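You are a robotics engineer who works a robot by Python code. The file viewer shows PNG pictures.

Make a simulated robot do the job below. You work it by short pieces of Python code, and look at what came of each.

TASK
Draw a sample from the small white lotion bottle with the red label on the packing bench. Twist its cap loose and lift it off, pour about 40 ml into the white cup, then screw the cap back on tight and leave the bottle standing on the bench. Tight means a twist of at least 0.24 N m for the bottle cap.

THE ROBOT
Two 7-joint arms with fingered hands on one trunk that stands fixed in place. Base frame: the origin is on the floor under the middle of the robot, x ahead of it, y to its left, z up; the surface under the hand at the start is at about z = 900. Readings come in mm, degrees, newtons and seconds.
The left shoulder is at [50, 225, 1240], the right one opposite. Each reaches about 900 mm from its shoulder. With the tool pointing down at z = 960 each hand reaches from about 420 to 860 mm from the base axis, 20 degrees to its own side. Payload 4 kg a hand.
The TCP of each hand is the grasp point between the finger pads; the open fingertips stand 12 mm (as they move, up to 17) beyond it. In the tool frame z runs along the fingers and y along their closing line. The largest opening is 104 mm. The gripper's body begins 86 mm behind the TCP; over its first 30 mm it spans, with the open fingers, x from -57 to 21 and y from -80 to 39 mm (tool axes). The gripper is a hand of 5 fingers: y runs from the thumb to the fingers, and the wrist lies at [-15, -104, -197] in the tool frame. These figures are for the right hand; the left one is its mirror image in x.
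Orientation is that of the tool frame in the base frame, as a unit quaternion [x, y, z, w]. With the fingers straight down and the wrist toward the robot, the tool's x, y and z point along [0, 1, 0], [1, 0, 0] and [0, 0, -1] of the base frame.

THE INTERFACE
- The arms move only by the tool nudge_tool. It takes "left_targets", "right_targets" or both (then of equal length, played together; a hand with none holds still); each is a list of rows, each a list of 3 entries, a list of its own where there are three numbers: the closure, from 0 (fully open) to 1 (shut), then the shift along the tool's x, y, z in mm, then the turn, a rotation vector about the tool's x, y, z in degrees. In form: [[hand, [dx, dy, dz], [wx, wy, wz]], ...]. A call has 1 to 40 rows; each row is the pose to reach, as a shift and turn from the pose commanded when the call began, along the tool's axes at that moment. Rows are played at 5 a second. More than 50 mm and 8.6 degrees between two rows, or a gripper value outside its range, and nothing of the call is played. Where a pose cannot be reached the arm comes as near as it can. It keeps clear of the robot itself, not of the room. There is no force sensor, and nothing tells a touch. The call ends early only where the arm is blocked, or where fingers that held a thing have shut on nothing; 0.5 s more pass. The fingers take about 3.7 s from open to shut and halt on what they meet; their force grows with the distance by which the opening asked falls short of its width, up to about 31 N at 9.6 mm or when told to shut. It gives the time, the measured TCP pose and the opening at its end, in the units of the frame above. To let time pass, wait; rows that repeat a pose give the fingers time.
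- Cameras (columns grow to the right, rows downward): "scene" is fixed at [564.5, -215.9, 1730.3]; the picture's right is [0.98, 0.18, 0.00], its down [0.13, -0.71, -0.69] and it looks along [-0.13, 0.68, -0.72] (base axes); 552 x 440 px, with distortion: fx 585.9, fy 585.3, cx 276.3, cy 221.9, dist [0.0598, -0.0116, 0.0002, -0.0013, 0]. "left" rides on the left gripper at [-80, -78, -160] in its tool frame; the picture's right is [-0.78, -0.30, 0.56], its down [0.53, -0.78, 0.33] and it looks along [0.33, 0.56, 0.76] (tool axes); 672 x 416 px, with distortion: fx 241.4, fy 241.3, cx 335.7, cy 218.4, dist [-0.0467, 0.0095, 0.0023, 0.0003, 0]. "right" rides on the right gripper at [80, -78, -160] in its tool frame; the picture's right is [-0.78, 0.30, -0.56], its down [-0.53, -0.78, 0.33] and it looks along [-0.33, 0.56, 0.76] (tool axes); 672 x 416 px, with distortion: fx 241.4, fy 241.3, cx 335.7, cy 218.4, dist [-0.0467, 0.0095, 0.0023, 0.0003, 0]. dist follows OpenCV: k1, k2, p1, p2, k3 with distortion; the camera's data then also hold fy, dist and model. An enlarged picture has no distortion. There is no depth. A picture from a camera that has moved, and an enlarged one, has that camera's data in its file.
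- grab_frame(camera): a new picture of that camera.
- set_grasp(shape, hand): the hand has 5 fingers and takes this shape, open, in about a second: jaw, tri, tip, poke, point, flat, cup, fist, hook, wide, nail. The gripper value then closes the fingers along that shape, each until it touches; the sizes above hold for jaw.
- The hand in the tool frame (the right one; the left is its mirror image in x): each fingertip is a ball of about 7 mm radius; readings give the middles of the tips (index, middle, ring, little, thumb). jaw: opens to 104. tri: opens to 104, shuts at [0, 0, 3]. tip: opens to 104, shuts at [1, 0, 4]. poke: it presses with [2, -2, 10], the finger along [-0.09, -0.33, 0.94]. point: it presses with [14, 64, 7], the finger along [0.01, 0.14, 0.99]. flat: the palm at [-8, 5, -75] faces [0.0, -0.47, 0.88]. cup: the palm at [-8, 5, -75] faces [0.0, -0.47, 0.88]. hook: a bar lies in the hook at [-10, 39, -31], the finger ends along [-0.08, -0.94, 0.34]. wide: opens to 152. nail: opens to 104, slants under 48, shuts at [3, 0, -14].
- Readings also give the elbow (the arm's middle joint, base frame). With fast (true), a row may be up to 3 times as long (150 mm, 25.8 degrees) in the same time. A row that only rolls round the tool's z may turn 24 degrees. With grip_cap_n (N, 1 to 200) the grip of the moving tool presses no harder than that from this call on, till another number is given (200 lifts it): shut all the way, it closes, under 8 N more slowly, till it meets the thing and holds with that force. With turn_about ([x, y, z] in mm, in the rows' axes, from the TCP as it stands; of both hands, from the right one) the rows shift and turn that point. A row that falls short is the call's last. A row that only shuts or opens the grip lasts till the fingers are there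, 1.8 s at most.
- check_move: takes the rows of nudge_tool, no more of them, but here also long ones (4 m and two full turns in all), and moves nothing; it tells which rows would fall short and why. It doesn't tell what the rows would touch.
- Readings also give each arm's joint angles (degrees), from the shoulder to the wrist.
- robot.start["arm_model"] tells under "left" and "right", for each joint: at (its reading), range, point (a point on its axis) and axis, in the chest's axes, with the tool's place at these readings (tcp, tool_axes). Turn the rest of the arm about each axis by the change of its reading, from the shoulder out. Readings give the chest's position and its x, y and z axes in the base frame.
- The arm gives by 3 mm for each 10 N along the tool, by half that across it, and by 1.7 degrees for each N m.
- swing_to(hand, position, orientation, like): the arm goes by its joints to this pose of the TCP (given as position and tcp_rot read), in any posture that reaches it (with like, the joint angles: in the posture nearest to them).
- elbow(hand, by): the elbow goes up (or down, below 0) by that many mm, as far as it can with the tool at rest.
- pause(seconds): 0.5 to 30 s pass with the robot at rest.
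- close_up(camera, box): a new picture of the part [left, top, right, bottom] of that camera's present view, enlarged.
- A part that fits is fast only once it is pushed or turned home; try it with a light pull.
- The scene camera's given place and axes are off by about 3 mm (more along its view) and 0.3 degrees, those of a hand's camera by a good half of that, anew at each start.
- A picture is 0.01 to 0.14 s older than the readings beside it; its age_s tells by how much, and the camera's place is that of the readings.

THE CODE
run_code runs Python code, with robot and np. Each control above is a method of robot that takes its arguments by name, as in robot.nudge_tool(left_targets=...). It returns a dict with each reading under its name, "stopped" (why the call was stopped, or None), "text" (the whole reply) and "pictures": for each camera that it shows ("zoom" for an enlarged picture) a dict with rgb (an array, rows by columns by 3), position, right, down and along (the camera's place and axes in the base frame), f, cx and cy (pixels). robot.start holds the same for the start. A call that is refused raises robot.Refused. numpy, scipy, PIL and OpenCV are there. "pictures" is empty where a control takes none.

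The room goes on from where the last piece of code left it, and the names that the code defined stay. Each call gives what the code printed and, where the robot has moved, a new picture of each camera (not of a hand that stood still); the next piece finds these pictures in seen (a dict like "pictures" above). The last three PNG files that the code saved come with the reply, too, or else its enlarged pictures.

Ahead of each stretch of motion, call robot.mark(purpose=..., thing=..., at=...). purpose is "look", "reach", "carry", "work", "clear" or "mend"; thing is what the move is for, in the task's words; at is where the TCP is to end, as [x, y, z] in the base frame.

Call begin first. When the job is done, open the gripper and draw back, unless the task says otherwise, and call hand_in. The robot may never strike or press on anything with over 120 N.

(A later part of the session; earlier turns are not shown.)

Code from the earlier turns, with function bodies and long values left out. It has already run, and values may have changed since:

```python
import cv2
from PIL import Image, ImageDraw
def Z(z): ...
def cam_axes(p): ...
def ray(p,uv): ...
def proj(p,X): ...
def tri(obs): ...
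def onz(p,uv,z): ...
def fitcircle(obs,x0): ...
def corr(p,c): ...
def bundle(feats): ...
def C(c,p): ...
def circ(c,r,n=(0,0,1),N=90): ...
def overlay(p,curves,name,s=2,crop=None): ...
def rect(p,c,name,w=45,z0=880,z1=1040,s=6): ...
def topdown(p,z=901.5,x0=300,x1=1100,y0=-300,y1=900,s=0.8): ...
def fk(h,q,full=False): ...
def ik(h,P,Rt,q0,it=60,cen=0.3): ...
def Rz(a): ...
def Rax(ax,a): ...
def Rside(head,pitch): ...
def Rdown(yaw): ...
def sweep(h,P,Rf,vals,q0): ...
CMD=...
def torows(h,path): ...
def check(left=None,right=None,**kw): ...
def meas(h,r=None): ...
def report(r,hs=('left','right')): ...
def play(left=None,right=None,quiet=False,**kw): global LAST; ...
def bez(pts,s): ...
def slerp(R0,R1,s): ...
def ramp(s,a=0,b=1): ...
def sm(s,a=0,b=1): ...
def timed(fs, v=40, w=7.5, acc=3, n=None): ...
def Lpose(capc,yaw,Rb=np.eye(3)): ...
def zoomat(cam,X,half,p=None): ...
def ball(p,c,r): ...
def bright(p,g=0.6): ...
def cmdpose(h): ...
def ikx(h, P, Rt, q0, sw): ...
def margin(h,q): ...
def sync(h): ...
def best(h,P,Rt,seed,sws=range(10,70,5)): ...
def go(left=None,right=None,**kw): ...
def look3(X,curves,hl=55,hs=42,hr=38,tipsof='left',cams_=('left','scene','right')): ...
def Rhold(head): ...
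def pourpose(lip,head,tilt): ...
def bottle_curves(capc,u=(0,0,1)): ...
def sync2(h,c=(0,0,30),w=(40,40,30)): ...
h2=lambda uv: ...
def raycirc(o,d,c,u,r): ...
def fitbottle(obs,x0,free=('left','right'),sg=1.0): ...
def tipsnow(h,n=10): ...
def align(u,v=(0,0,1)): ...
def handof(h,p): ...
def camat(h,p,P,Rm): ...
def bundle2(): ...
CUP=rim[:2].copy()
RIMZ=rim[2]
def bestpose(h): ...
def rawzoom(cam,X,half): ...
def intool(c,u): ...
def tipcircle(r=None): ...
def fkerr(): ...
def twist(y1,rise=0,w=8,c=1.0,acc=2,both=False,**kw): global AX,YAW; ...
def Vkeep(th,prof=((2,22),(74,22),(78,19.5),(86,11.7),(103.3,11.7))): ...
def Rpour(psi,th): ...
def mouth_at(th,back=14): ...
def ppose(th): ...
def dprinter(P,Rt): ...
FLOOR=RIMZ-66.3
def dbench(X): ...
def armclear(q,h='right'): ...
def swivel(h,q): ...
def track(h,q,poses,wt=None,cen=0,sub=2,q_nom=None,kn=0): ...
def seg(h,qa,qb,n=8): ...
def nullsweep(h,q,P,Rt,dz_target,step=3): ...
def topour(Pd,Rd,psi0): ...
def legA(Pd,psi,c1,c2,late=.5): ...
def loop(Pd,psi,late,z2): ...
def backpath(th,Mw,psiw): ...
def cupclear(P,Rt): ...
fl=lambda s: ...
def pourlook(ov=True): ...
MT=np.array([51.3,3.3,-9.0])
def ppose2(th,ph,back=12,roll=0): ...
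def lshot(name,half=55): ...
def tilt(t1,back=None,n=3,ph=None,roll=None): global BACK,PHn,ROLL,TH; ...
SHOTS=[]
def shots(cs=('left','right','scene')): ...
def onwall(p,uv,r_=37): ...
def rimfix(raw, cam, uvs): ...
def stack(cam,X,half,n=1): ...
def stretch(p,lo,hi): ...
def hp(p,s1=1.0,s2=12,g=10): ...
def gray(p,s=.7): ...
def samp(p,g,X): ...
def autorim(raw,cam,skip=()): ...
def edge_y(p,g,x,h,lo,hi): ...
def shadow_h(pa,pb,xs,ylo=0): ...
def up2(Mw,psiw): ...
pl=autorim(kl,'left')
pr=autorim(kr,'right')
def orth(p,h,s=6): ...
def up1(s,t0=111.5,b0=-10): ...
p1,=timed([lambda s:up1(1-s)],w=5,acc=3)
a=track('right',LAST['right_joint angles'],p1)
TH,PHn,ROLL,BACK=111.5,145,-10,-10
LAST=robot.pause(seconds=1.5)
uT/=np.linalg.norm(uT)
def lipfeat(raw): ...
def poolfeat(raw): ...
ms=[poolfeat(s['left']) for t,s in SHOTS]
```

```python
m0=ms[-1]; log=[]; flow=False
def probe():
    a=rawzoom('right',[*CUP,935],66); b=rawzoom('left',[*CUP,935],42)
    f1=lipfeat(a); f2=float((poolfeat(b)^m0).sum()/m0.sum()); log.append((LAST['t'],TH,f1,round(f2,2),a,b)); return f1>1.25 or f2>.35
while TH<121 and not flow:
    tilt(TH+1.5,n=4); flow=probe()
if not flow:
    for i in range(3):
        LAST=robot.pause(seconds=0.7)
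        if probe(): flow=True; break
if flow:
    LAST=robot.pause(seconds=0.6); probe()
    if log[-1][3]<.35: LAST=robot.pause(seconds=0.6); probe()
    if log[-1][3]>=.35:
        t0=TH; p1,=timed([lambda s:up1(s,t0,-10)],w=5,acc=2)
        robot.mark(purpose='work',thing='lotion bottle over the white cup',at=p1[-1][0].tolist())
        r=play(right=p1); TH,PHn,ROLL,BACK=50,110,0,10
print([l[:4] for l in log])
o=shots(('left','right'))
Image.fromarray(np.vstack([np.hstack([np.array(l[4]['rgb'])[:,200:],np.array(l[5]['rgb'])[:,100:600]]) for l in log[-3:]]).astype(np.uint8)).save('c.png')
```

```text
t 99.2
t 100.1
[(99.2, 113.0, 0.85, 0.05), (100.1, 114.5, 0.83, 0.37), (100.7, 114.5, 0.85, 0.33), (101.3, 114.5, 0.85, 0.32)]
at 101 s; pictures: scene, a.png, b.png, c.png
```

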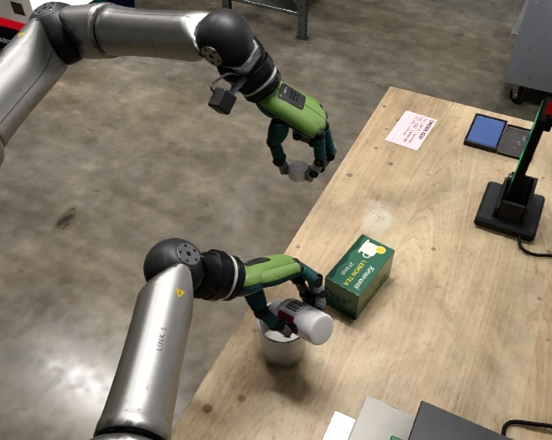

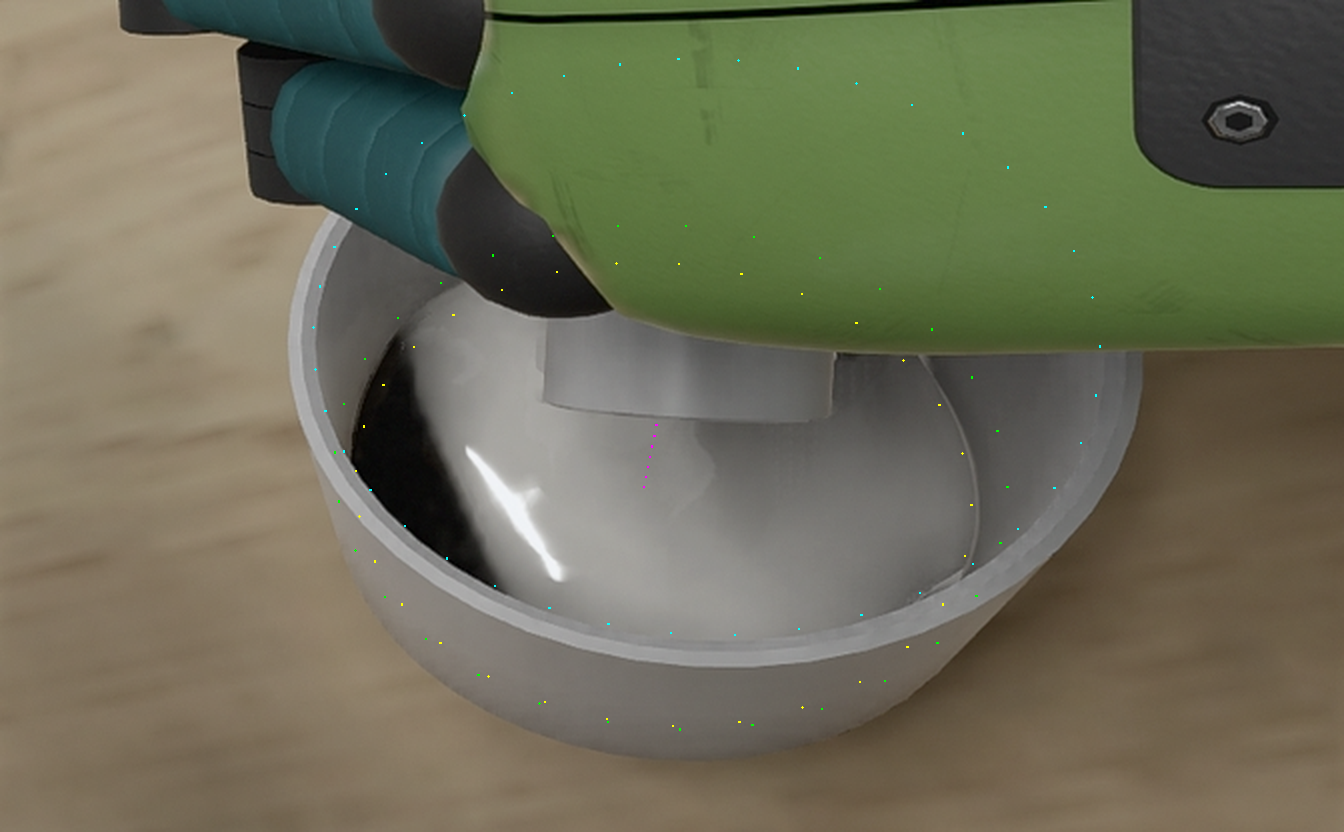

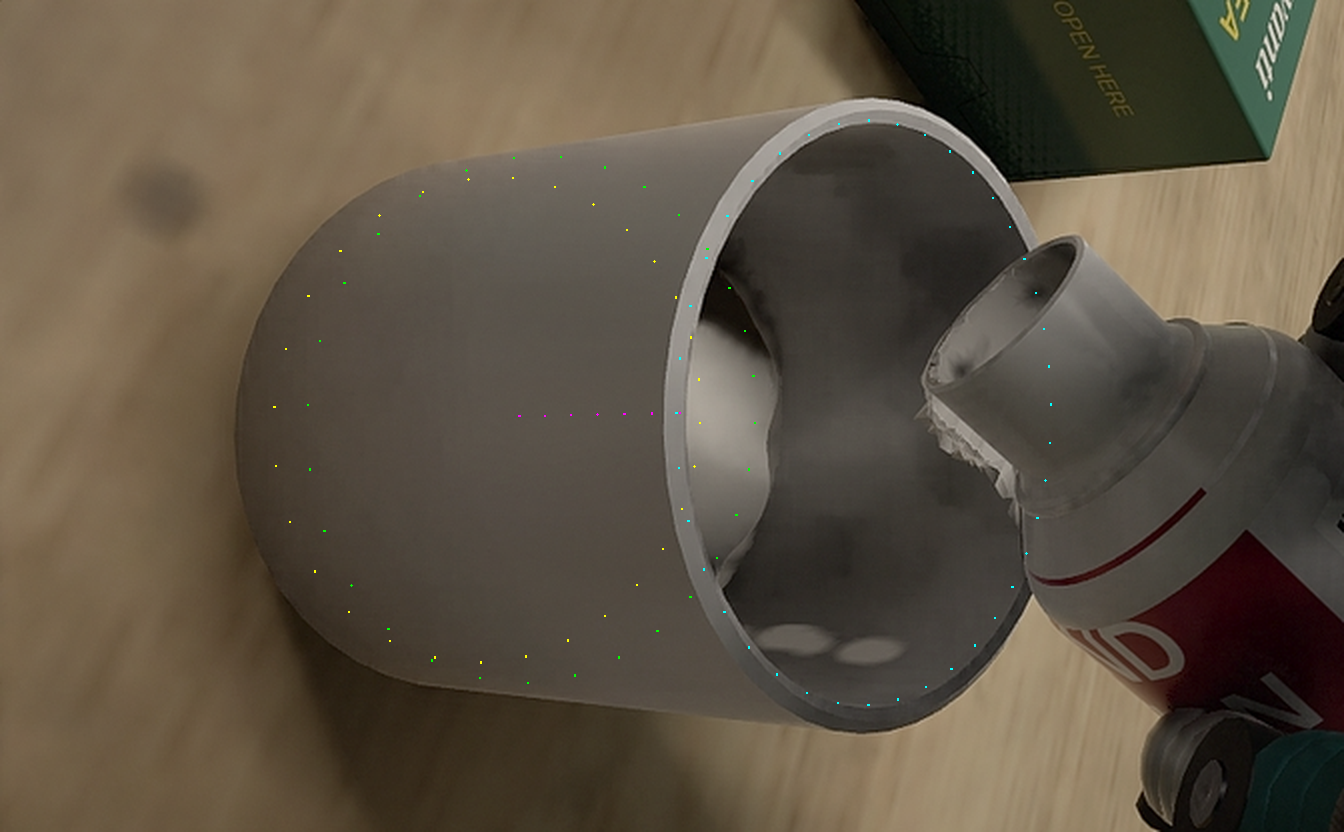

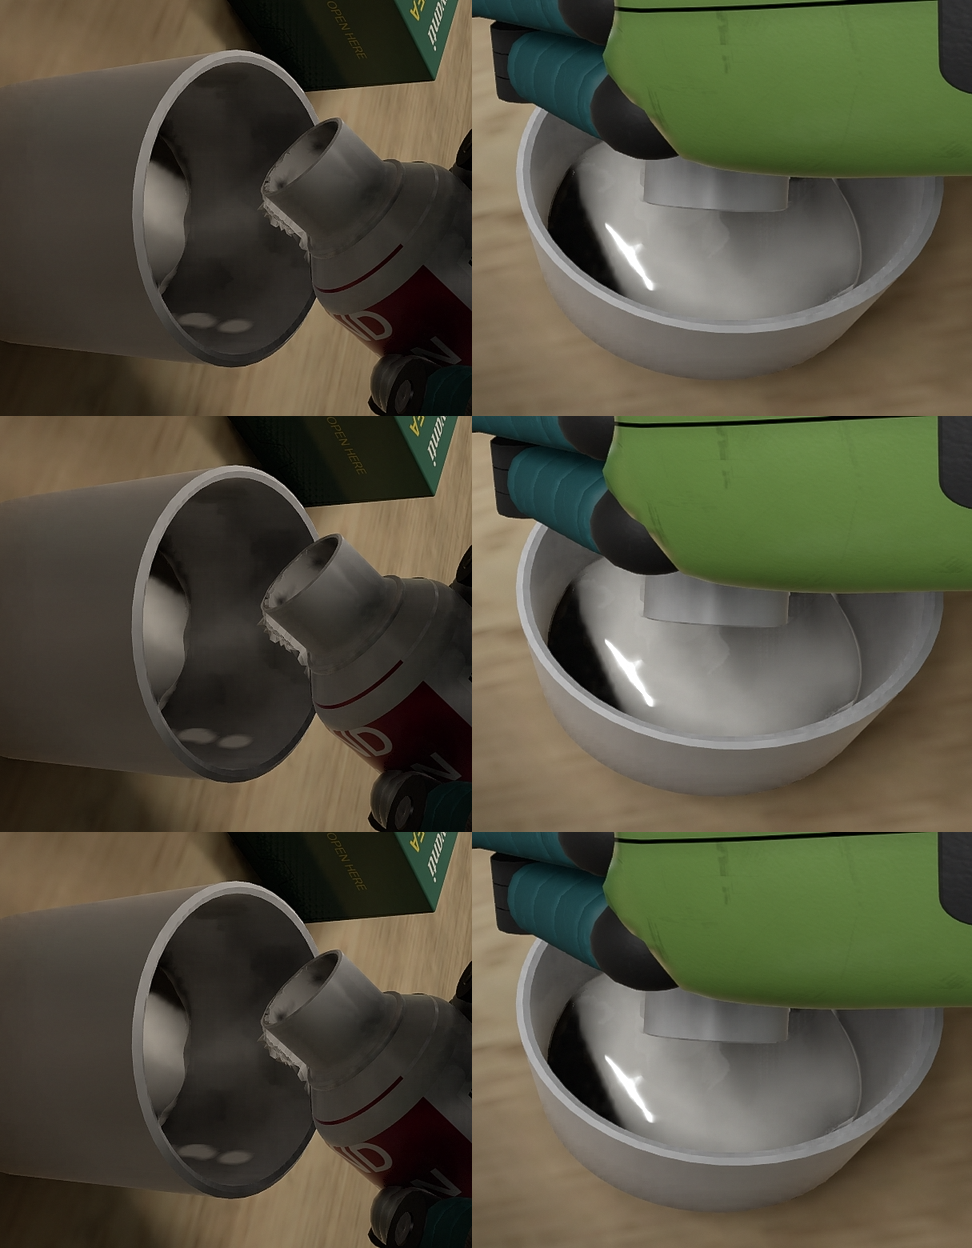

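```python
def poolfeat(raw):
    p=C('left',raw); xs=np.arange(-22,22,.4); XX,YY=np.meshgrid(xs,np.arange(6,20,.4)); v=samp(p,gray(p),np.stack([XX+CUP[0],YY+CUP[1],np.full_like(XX,FLOOR+11)],-1))
    return v>225
m0=poolfeat(o['left'])
def probe():
    a=rawzoom('right',[*CUP,935],66); b=rawzoom('left',[*CUP,935],42)
    f1=lipfeat(a); f2=float((poolfeat(b)^m0).sum()/m0.sum()); log.append((LAST['t'],TH,f1,round(f2,2),a,b)); return f1>1.2
def finish():
    global TH,PHn,ROLL,BACK
    t0,b0=TH,BACK; p1,=timed([lambda s:up1(s,t0,b0)],w=5.5,acc=2)
    robot.mark(purpose='work',thing='lotion bottle over the white cup',at=p1[-1][0].tolist())
    play(right=p1); TH,PHn,ROLL,BACK=50,110,0,10
def sheet(): Image.fromarray(np.vstack([np.hstack([bright(l[4],.7)['rgb'][:,200:],np.array(l[5]['rgb'])[:,100:600]]) for l in log[-3:]]).astype(np.uint8)).save('c.png')
pt,=timed([lambda s:up1(s,128,0)],w=5.5,acc=2); print(min(cupclear(*p[:2])[0] for p in pt),min(dprinter(*p[:2]) for p in pt),check(right=[ppose2(t,145,0,-10) for t in (120,124,128,132)])['text'].split('\n')[0])
log=[]; flow=False
while TH<120 and not flow:
    tilt(TH+1.5,back=min(BACK+3,0),n=3); flow=probe()
if flow and log[-1][3]>.5: finish()
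print([l[:4] for l in log]); o=shots(('left','right')); sheet()
```

```text
7.0 41 every row is in reach
t 102.3
t 103.1
t 106.8 stopped None
right pos [500.5 234.9 994.4] err [-0.91  0.02  0.6 ] rot err [-0.11  0.33  0.21] gap 33.9
   tips [[4.8, 26.0, 3.8], [-11.4, 23.7, 4.2], [-26.9, 22.0, -0.7], [-42.7, 20.3, -12.1], [2.5, -28.0, 3.0]] 
   q [70.0, 4.7, -81.0, 89.5, 46.3, -54.4, 73.8] elbow [379.3, -235.0, 1124.0]
[(102.3, 116.0, 1.05, 0.48), (103.1, 117.5, 1.22, 0.67)]
at 107 s; pictures: scene, right, a.png, b.png, c.png
```

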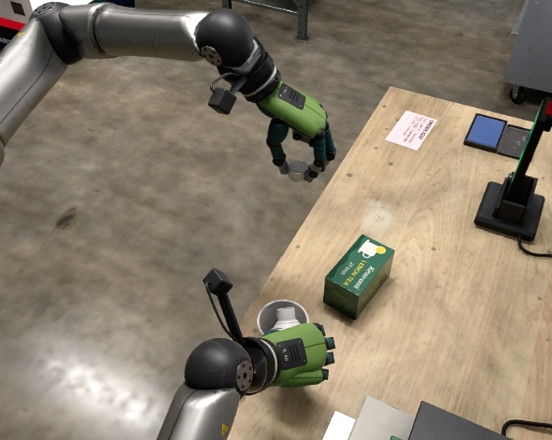

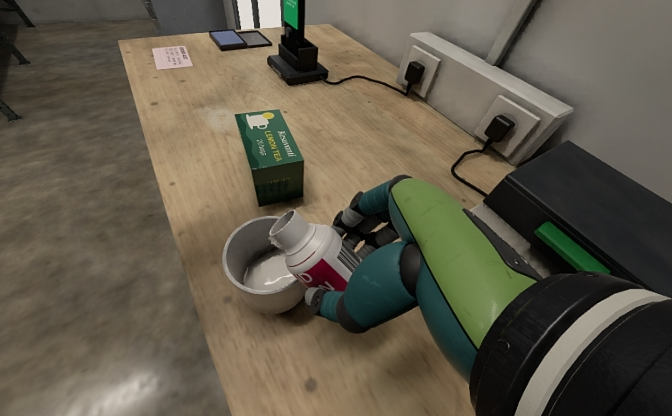

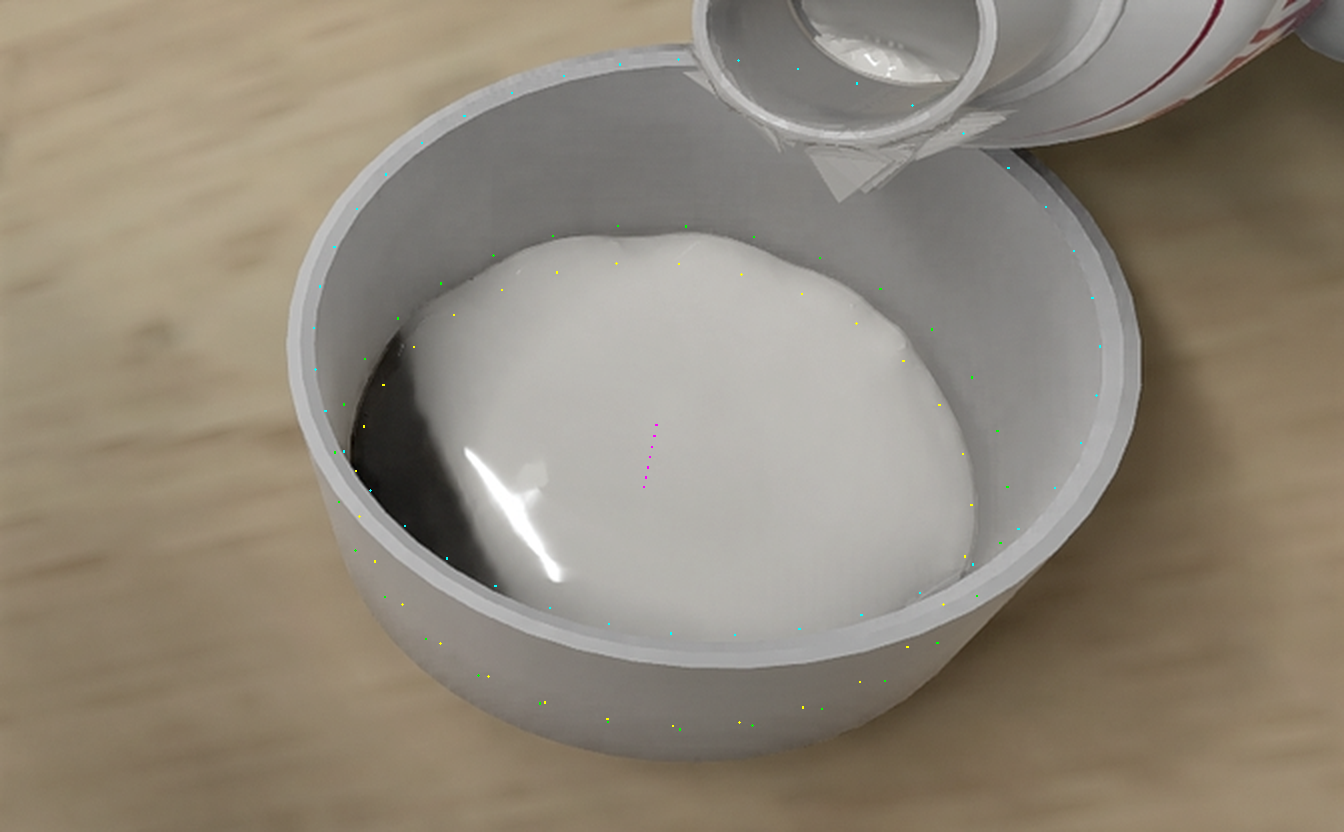

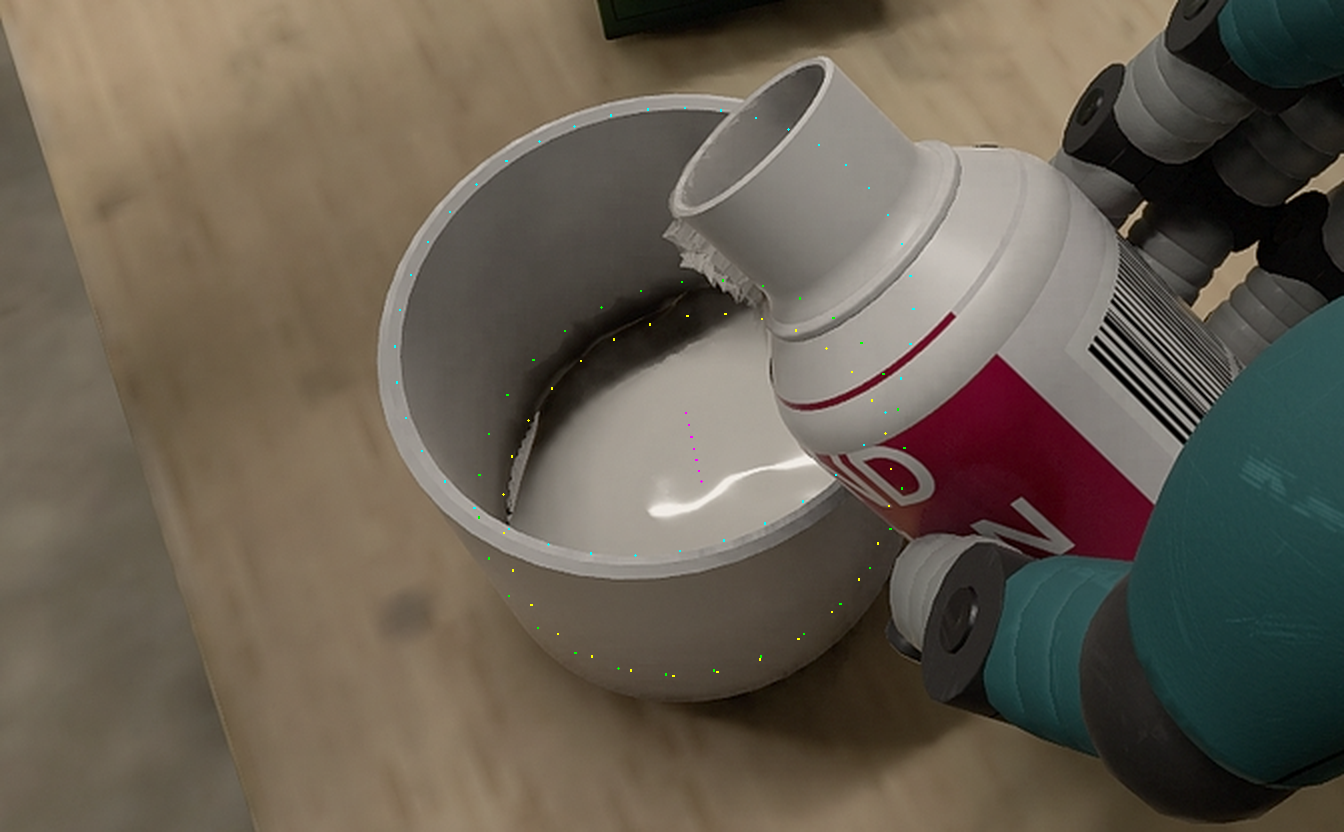

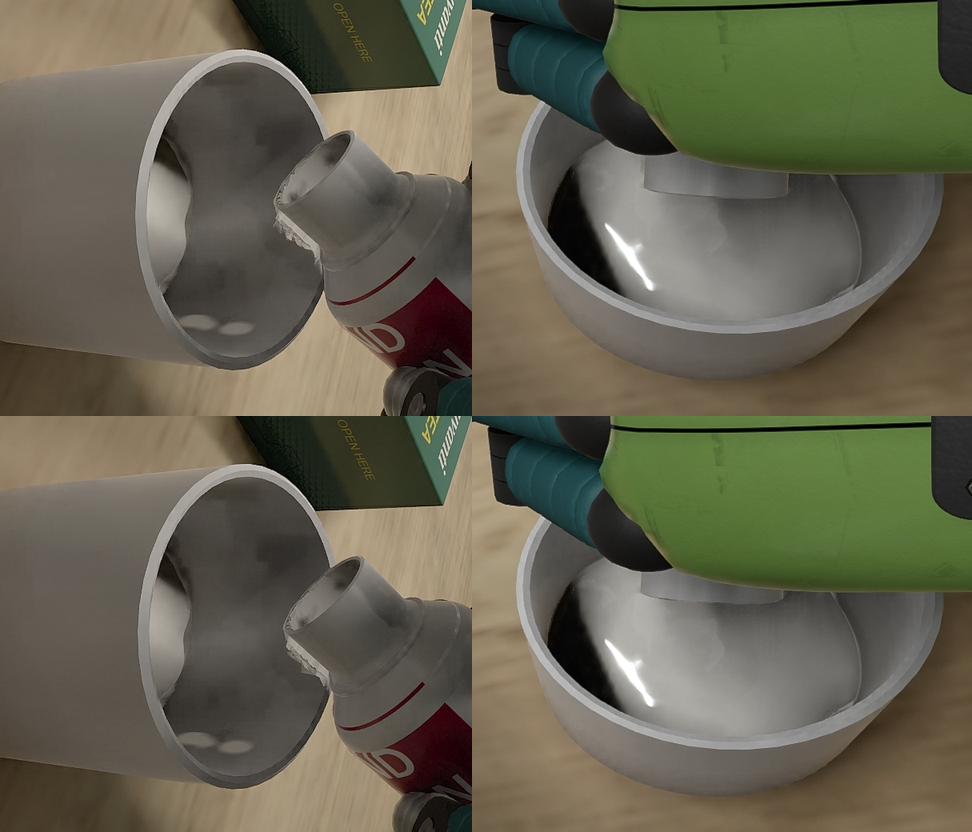

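```python
pl=autorim(o['left'],'left'); prA=autorim(o['right'],'right'); prB=autorim(SHOTS[6][1]['right'],'right')
def unroll(p,s=6):
    az=np.radians(np.arange(-180,180,.25)); hs=np.arange(30,-6,-1/s); AZ,H=np.meshgrid(az,hs); r_=34.7+2.3*H/66
    X=np.stack([CUP[0]+r_*np.cos(AZ),CUP[1]+r_*np.sin(AZ),FLOOR+H],-1)
    v=X-p['position']; t=(RIMZ-p['position'][2])/v[...,2]; Q=p['position'][:2]+v[...,:2]*t[...,None]; vis=np.linalg.norm(Q-CUP,axis=-1)<37
    uv=proj(p,X.reshape(-1,3)).reshape(*H.shape,2).astype(np.float32); im=cv2.remap(bright(p,.6)['rgb'],uv[...,0],uv[...,1],cv2.INTER_LINEAR); im[~vis]=(0,0,60)
    im=Image.fromarray(im); d=ImageDraw.Draw(im)
    for a in range(-180,180,20):
        d.text(((a+180)*4+2,2),str(a),fill='yellow')
        for h in (0,5,10,15): d.line([(a+180)*4-4,(30-h)*s,(a+180)*4+4,(30-h)*s],fill='red')
    return np.array(im)
Image.fromarray(np.vstack([unroll(p) for p in (pl,prA,prB)])).save('a.png')
# shadow edge, lit level taken locally
def ey(p,g,x,h):
    ys=np.arange(8,30,.05); v=samp(p,g,np.c_[np.full_like(ys,CUP[0]+x),CUP[1]+ys,np.full_like(ys,FLOOR+h)]); v=np.minimum(v,np.median(v[:60]))**2.2
    i=np.argmax(v<.25*v[:60].mean()); return ys[i]
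ga,gb=gray(pl),gray(prA)
for x in (-4,0,4,8,12,16,20,24):
    hs=np.arange(4,16,.1); d=np.array([ey(pl,ga,x,h)-ey(prA,gb,x,h) for h in hs]); i=np.abs(d).argmin(); print(x,round(ey(pl,ga,x,hs[i]),1),round(hs[i],1))
overlay(hp(pl,1.5,25,14),[],'b.png'); overlay(hp(prA,1.5,25,14),[],'c.png')
```

```text
left 26 shift [-0.   -0.69  0.23] med 0.03
right 21 shift [-0.76 -0.12 -0.02] med 0.04
right 20 shift [-0.59  0.27  0.21] med 0.03
-4 23.2 8.9
0 22.6 9.1
4 21.7 9.7
8 20.4 9.6
12 19.4 9.9
16 18.3 10.5
20 17.1 11.2
24 16.2 12.3
at 107 s; pictures: a.png, b.png, c.png
```

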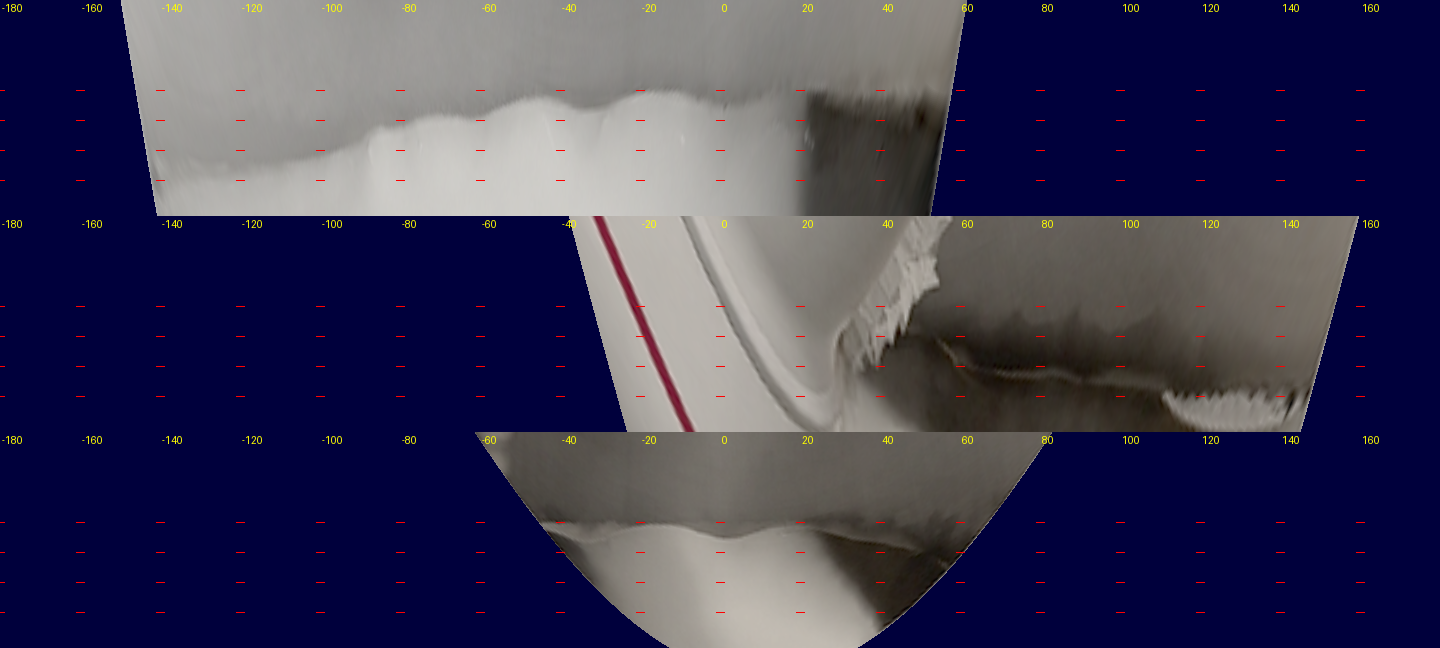

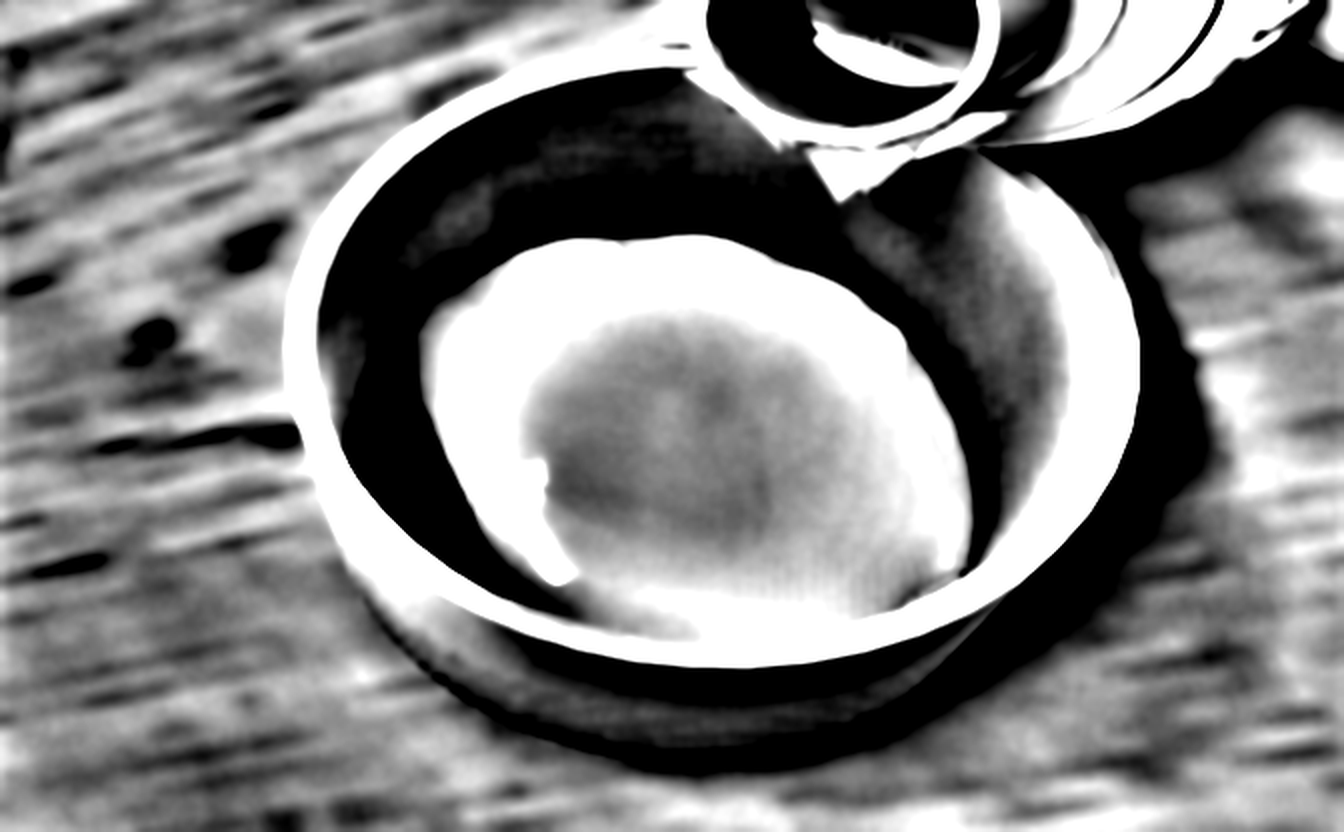

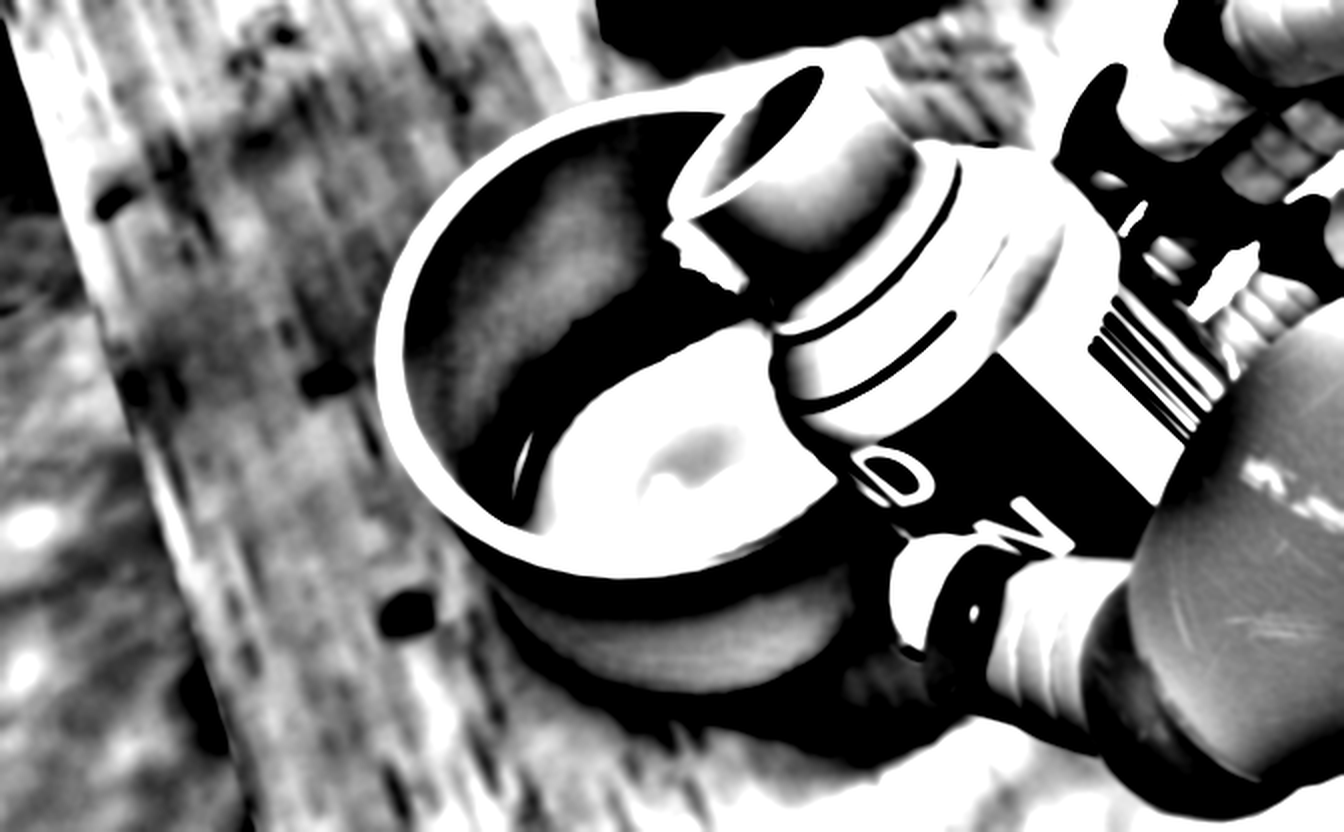

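```python
from scipy.interpolate import RBFInterpolator
wall={-180:0,-160:0,-140:.5,-120:2,-100:4,-85:8.5,-60:11,-45:13.5,-33:12,-15:14.6,0:12.4,20:14.3,40:12,52:10,62:4.5,80:3.3,100:1.8,110:.5,125:0,145:0,180:0}
az=np.arange(-180,180,5); hb=np.interp(az,list(wall),list(wall.values())); rb=34.7+2.3*hb/66-np.interp(az,[-180,-150,-135,108,125,145,180],[1.5,1.5,0,0,2.5,1,1.5])
Bp=np.c_[rb*np.cos(np.radians(az)),rb*np.sin(np.radians(az))]
xs=np.arange(-36,36,.5); XX,YY=np.meshgrid(xs,xs); Q=np.c_[XX.ravel(),YY.ravel()]
Q=Q[np.hypot(*Q.T)<np.interp(np.degrees(np.arctan2(Q[:,1],Q[:,0])),az,rb)]
ch=np.array([(-4,23.2,8.9),(0,22.6,9.1),(8,20.4,9.7),(16,18.3,10.5),(24,16.2,12.1)])
for h0 in (11.5,13,14.5):
    f=RBFInterpolator(np.vstack([Bp,ch[:,:2],[[0,0]]]),np.r_[hb,ch[:,2],h0]**2,smoothing=5); print('centre',h0,'ml',round(np.sqrt(np.maximum(f(Q),0)).sum()*.25/1000,1))
for L in (2.6,3.2):
    H=lambda Q:np.sqrt((hb**2+2*L*np.linalg.norm(Q[:,None]-Bp,axis=2)).min(1)); print('yield model',L,round(H(Q).sum()*.25/1000,1),H(ch[:,:2]),H(np.zeros((1,2))))
```

```text
centre 11.5 ml 34.0
centre 13 ml 36.0
centre 14.5 ml 38.1
yield model 2.6 35.1 [ 7.82  8.33  9.07  9.37 10.58] [12.94]
yield model 3.2 38.2 [ 8.65  9.18  9.91 10.19 11.42] [14.36]
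at 107 s; pictures: none, as the robot has not moved
```

```python
qn=np.array(LAST['right_joint angles']); qLn=np.array(LAST['left_joint angles'])
def up2(Mw,psiw):
    P1,R1,_=CMD['right']; M1=P1+R1@MT; Mw=np.array(Mw,float)
    def f(s):
        Rt=Rpour(35+(psiw-35)*s,50*(1-ramp(s,0,.9))); M=bez([M1,M1+[0,0,70],Mw],s); return M-Rt@MT,Rt,1.0
    return f
for dz in (0,60,100):
    q1=nullsweep('right',qn,*CMD['right'][:2],1124+dz,step=2)[-1] if dz else qn
    for Mw,psi in (([445,195,1110],25),([445,195,1110],35),([445,195,1110],42),([455,210,1120],40)):
        p2,=timed([up2(Mw,psi)],w=6,v=28); b=track('right',q1,p2)
        print(dz,Mw,psi,int(min(armclear(q)[0].min() for q in b)),b[-1].round(),armclear(b[-1])[1],fk('right',b[-1],True)[2][5].round(),min(cupclear(*p[:2])[0] for p in p2),min(dprinter(*p[:2]) for p in p2))
PL0,RL0,_=CMD['left']; PL1=Lpose([445,195,1140],75)[0]
pl_=[(PL0+(PL1-PL0)*s,Rdown(75*s),1.) for s in np.linspace(0,1,15)[1:]]
a=track('left',qLn,pl_+[(*Lpose([445,195,1108],y),1.) for y in range(75,-151,-15)]); print([q.round() for q in (a[5],a[13],a[-1])],[int(margin('left',q)) for q in a])
```

```text
0 [445, 195, 1110] 25 70 [ 36.  17. -60. 110.  26. -27.  95.] [ 257. -309.  970.] [ 378.  -18. 1071.] 8.4 45
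0 [445, 195, 1110] 35 118 [ 47.  21. -69. 104.  54. -17.  77.] [ 300. -332. 1018.] [ 416.  -27. 1071.] 8.4 45
0 [445, 195, 1110] 42 142 [ 53.  21. -72.  99.  92. -16.  44.] [ 318. -333. 1042.] [ 443.  -28. 1071.] 8.4 44
0 [455, 210, 1120] 40 150 [ 55.  19. -74.  98.  81. -14.  57.] [ 329. -321. 1051.] [ 446.  -13. 1081.] 8.4 44
60 [445, 195, 1110] 25 97 [ 42.  20. -68. 110.  16. -24. 111.] [ 282. -326.  997.] [ 378.  -18. 1071.] 8.4 45
60 [445, 195, 1110] 35 149 [ 54.  23. -77. 104.  41. -12.  96.] [ 320. -342. 1049.] [ 416.  -27. 1071.] 8.4 45
60 [445, 195, 1110] 42 169 [ 73.  23. -97.  99.  68.   5.  83.] [ 365. -342. 1140.] [ 443.  -28. 1071.] 8.4 44
60 [455, 210, 1120] 40 179 [ 67.  21. -89.  98.  62.  -2.  86.] [ 358. -331. 1110.] [ 445.  -13. 1081.] 8.4 44
100 [445, 195, 1110] 25 111 [ 46.  21. -71. 110.  11. -24. 119.] [ 293. -332. 1011.] [ 378.  -18. 1071.] 8.4 45
100 [445, 195, 1110] 35 159 [ 56.  23. -79. 104.  34. -11. 105.] [ 326. -344. 1059.] [ 416.  -27. 1071.] 8.4 45
100 [445, 195, 1110] 42 169 [ 71.  23. -95.  99.  55.   4.  95.] [ 361. -343. 1130.] [ 443.  -28. 1071.] 8.4 44
100 [455, 210, 1120] 40 179 [ 68.  21. -90.  98.  51.  -1.  97.] [ 359. -331. 1113.] [ 445.  -13. 1081.] 8.4 44
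[array([-20., 122.,  26., 127.,  78., -71.,  90.]), array([-45., 147.,  56., 117., 102., -99., 147.]), array([ -66.,  136.,   68.,   93.,  142.,  -94., -106.])] [27, 24, 21, 19, 17, 16, 16, 14, 9, 5, 0, 0, 0, 0, 0, 1, 5, 11, 9, 9, 10, 13, 14, 11, 7, 3, 0, 0, 0, 0]
at 107 s; pictures: none, as the robot has not moved
```

```python
Mw=np.array([448,198,1120.]); fr0=up2(Mw,36); fr=lambda s:fr0(ramp(s,0,.7))
CAPT=np.array([0.6,-0.4,3.2]); AX=Mw+[0,0,22]; YAW=30; PL1,RL1=Lpose(AX,YAW)
fl=lambda s:(bez([PL0,PL0+[0,-60,40],PL1+[0,10,45],PL1],ramp(s,.1,1)),slerp(RL0,RL1,ramp(s,.1,.9)),1.0)
pl_,pr_=timed([fl,fr],v=28,w=5.5); b=track('right',qn,pr_); print(len(pl_),int(min(armclear(q)[0].min() for q in b)),[int(np.linalg.norm(a[0]-(c[0]+c[1]@MT))) for a,c in zip(pl_,pr_)])
robot.mark(purpose='carry',thing='cap of the lotion bottle',at=PL1.tolist())
r=go(left=pl_,right=pr_)
if r and not r['stopped']:
    fkerr(); o=look3(Mw-[0,0,12],bottle_curves(AX)[:2]+[circ(Mw,12.6),circ(Mw-[0,0,101.3],22.6)],hl=58,hs=48,hr=62,tipsof=None)
```

```text
16 127 [209, 206, 202, 190, 176, 161, 145, 130, 115, 101, 89, 77, 56, 41, 31, 25]
t 110.4 stopped None
left pos [ 448.6  199.  1144.7] err [-0.05  1.32 -0.5 ] rot err [-0.24  0.27 -0.  ] gap 21.6
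   tips [[-8.9, 17.0, 3.8], [9.5, 18.0, 4.7], [25.5, -5.1, -65.1], [37.3, -5.9, -69.2], [-0.2, -20.1, 3.1]] 
   q [-36.3, 138.8, 50.3, 129.7, 84.2, -77.8, 109.6] elbow [222.0, 444.1, 1450.5]
right pos [ 450.1  197.6 1069.3] err [ 0.98 -0.11  1.48] rot err [-0.21 -0.15 -0.06] gap 33.9
   tips [[4.8, 26.0, 3.8], [-11.4, 23.7, 4.2], [-26.9, 22.0, -0.7], [-42.7, 20.3, -12.1], [2.5, -28.0, 3.0]] 
   q [49.1, 20.2, -68.6, 103.6, 58.5, -18.0, 74.8] elbow [306.4, -329.9, 1025.9]
left fk err [ 1.06  1.67 -0.51] [-0.22  0.21 -0.01]
right fk err [0.68 0.07 1.04] [-0.26 -0.01 -0.03]
at 110 s; pictures: scene, right, left, a.png, b.png, c.png
```

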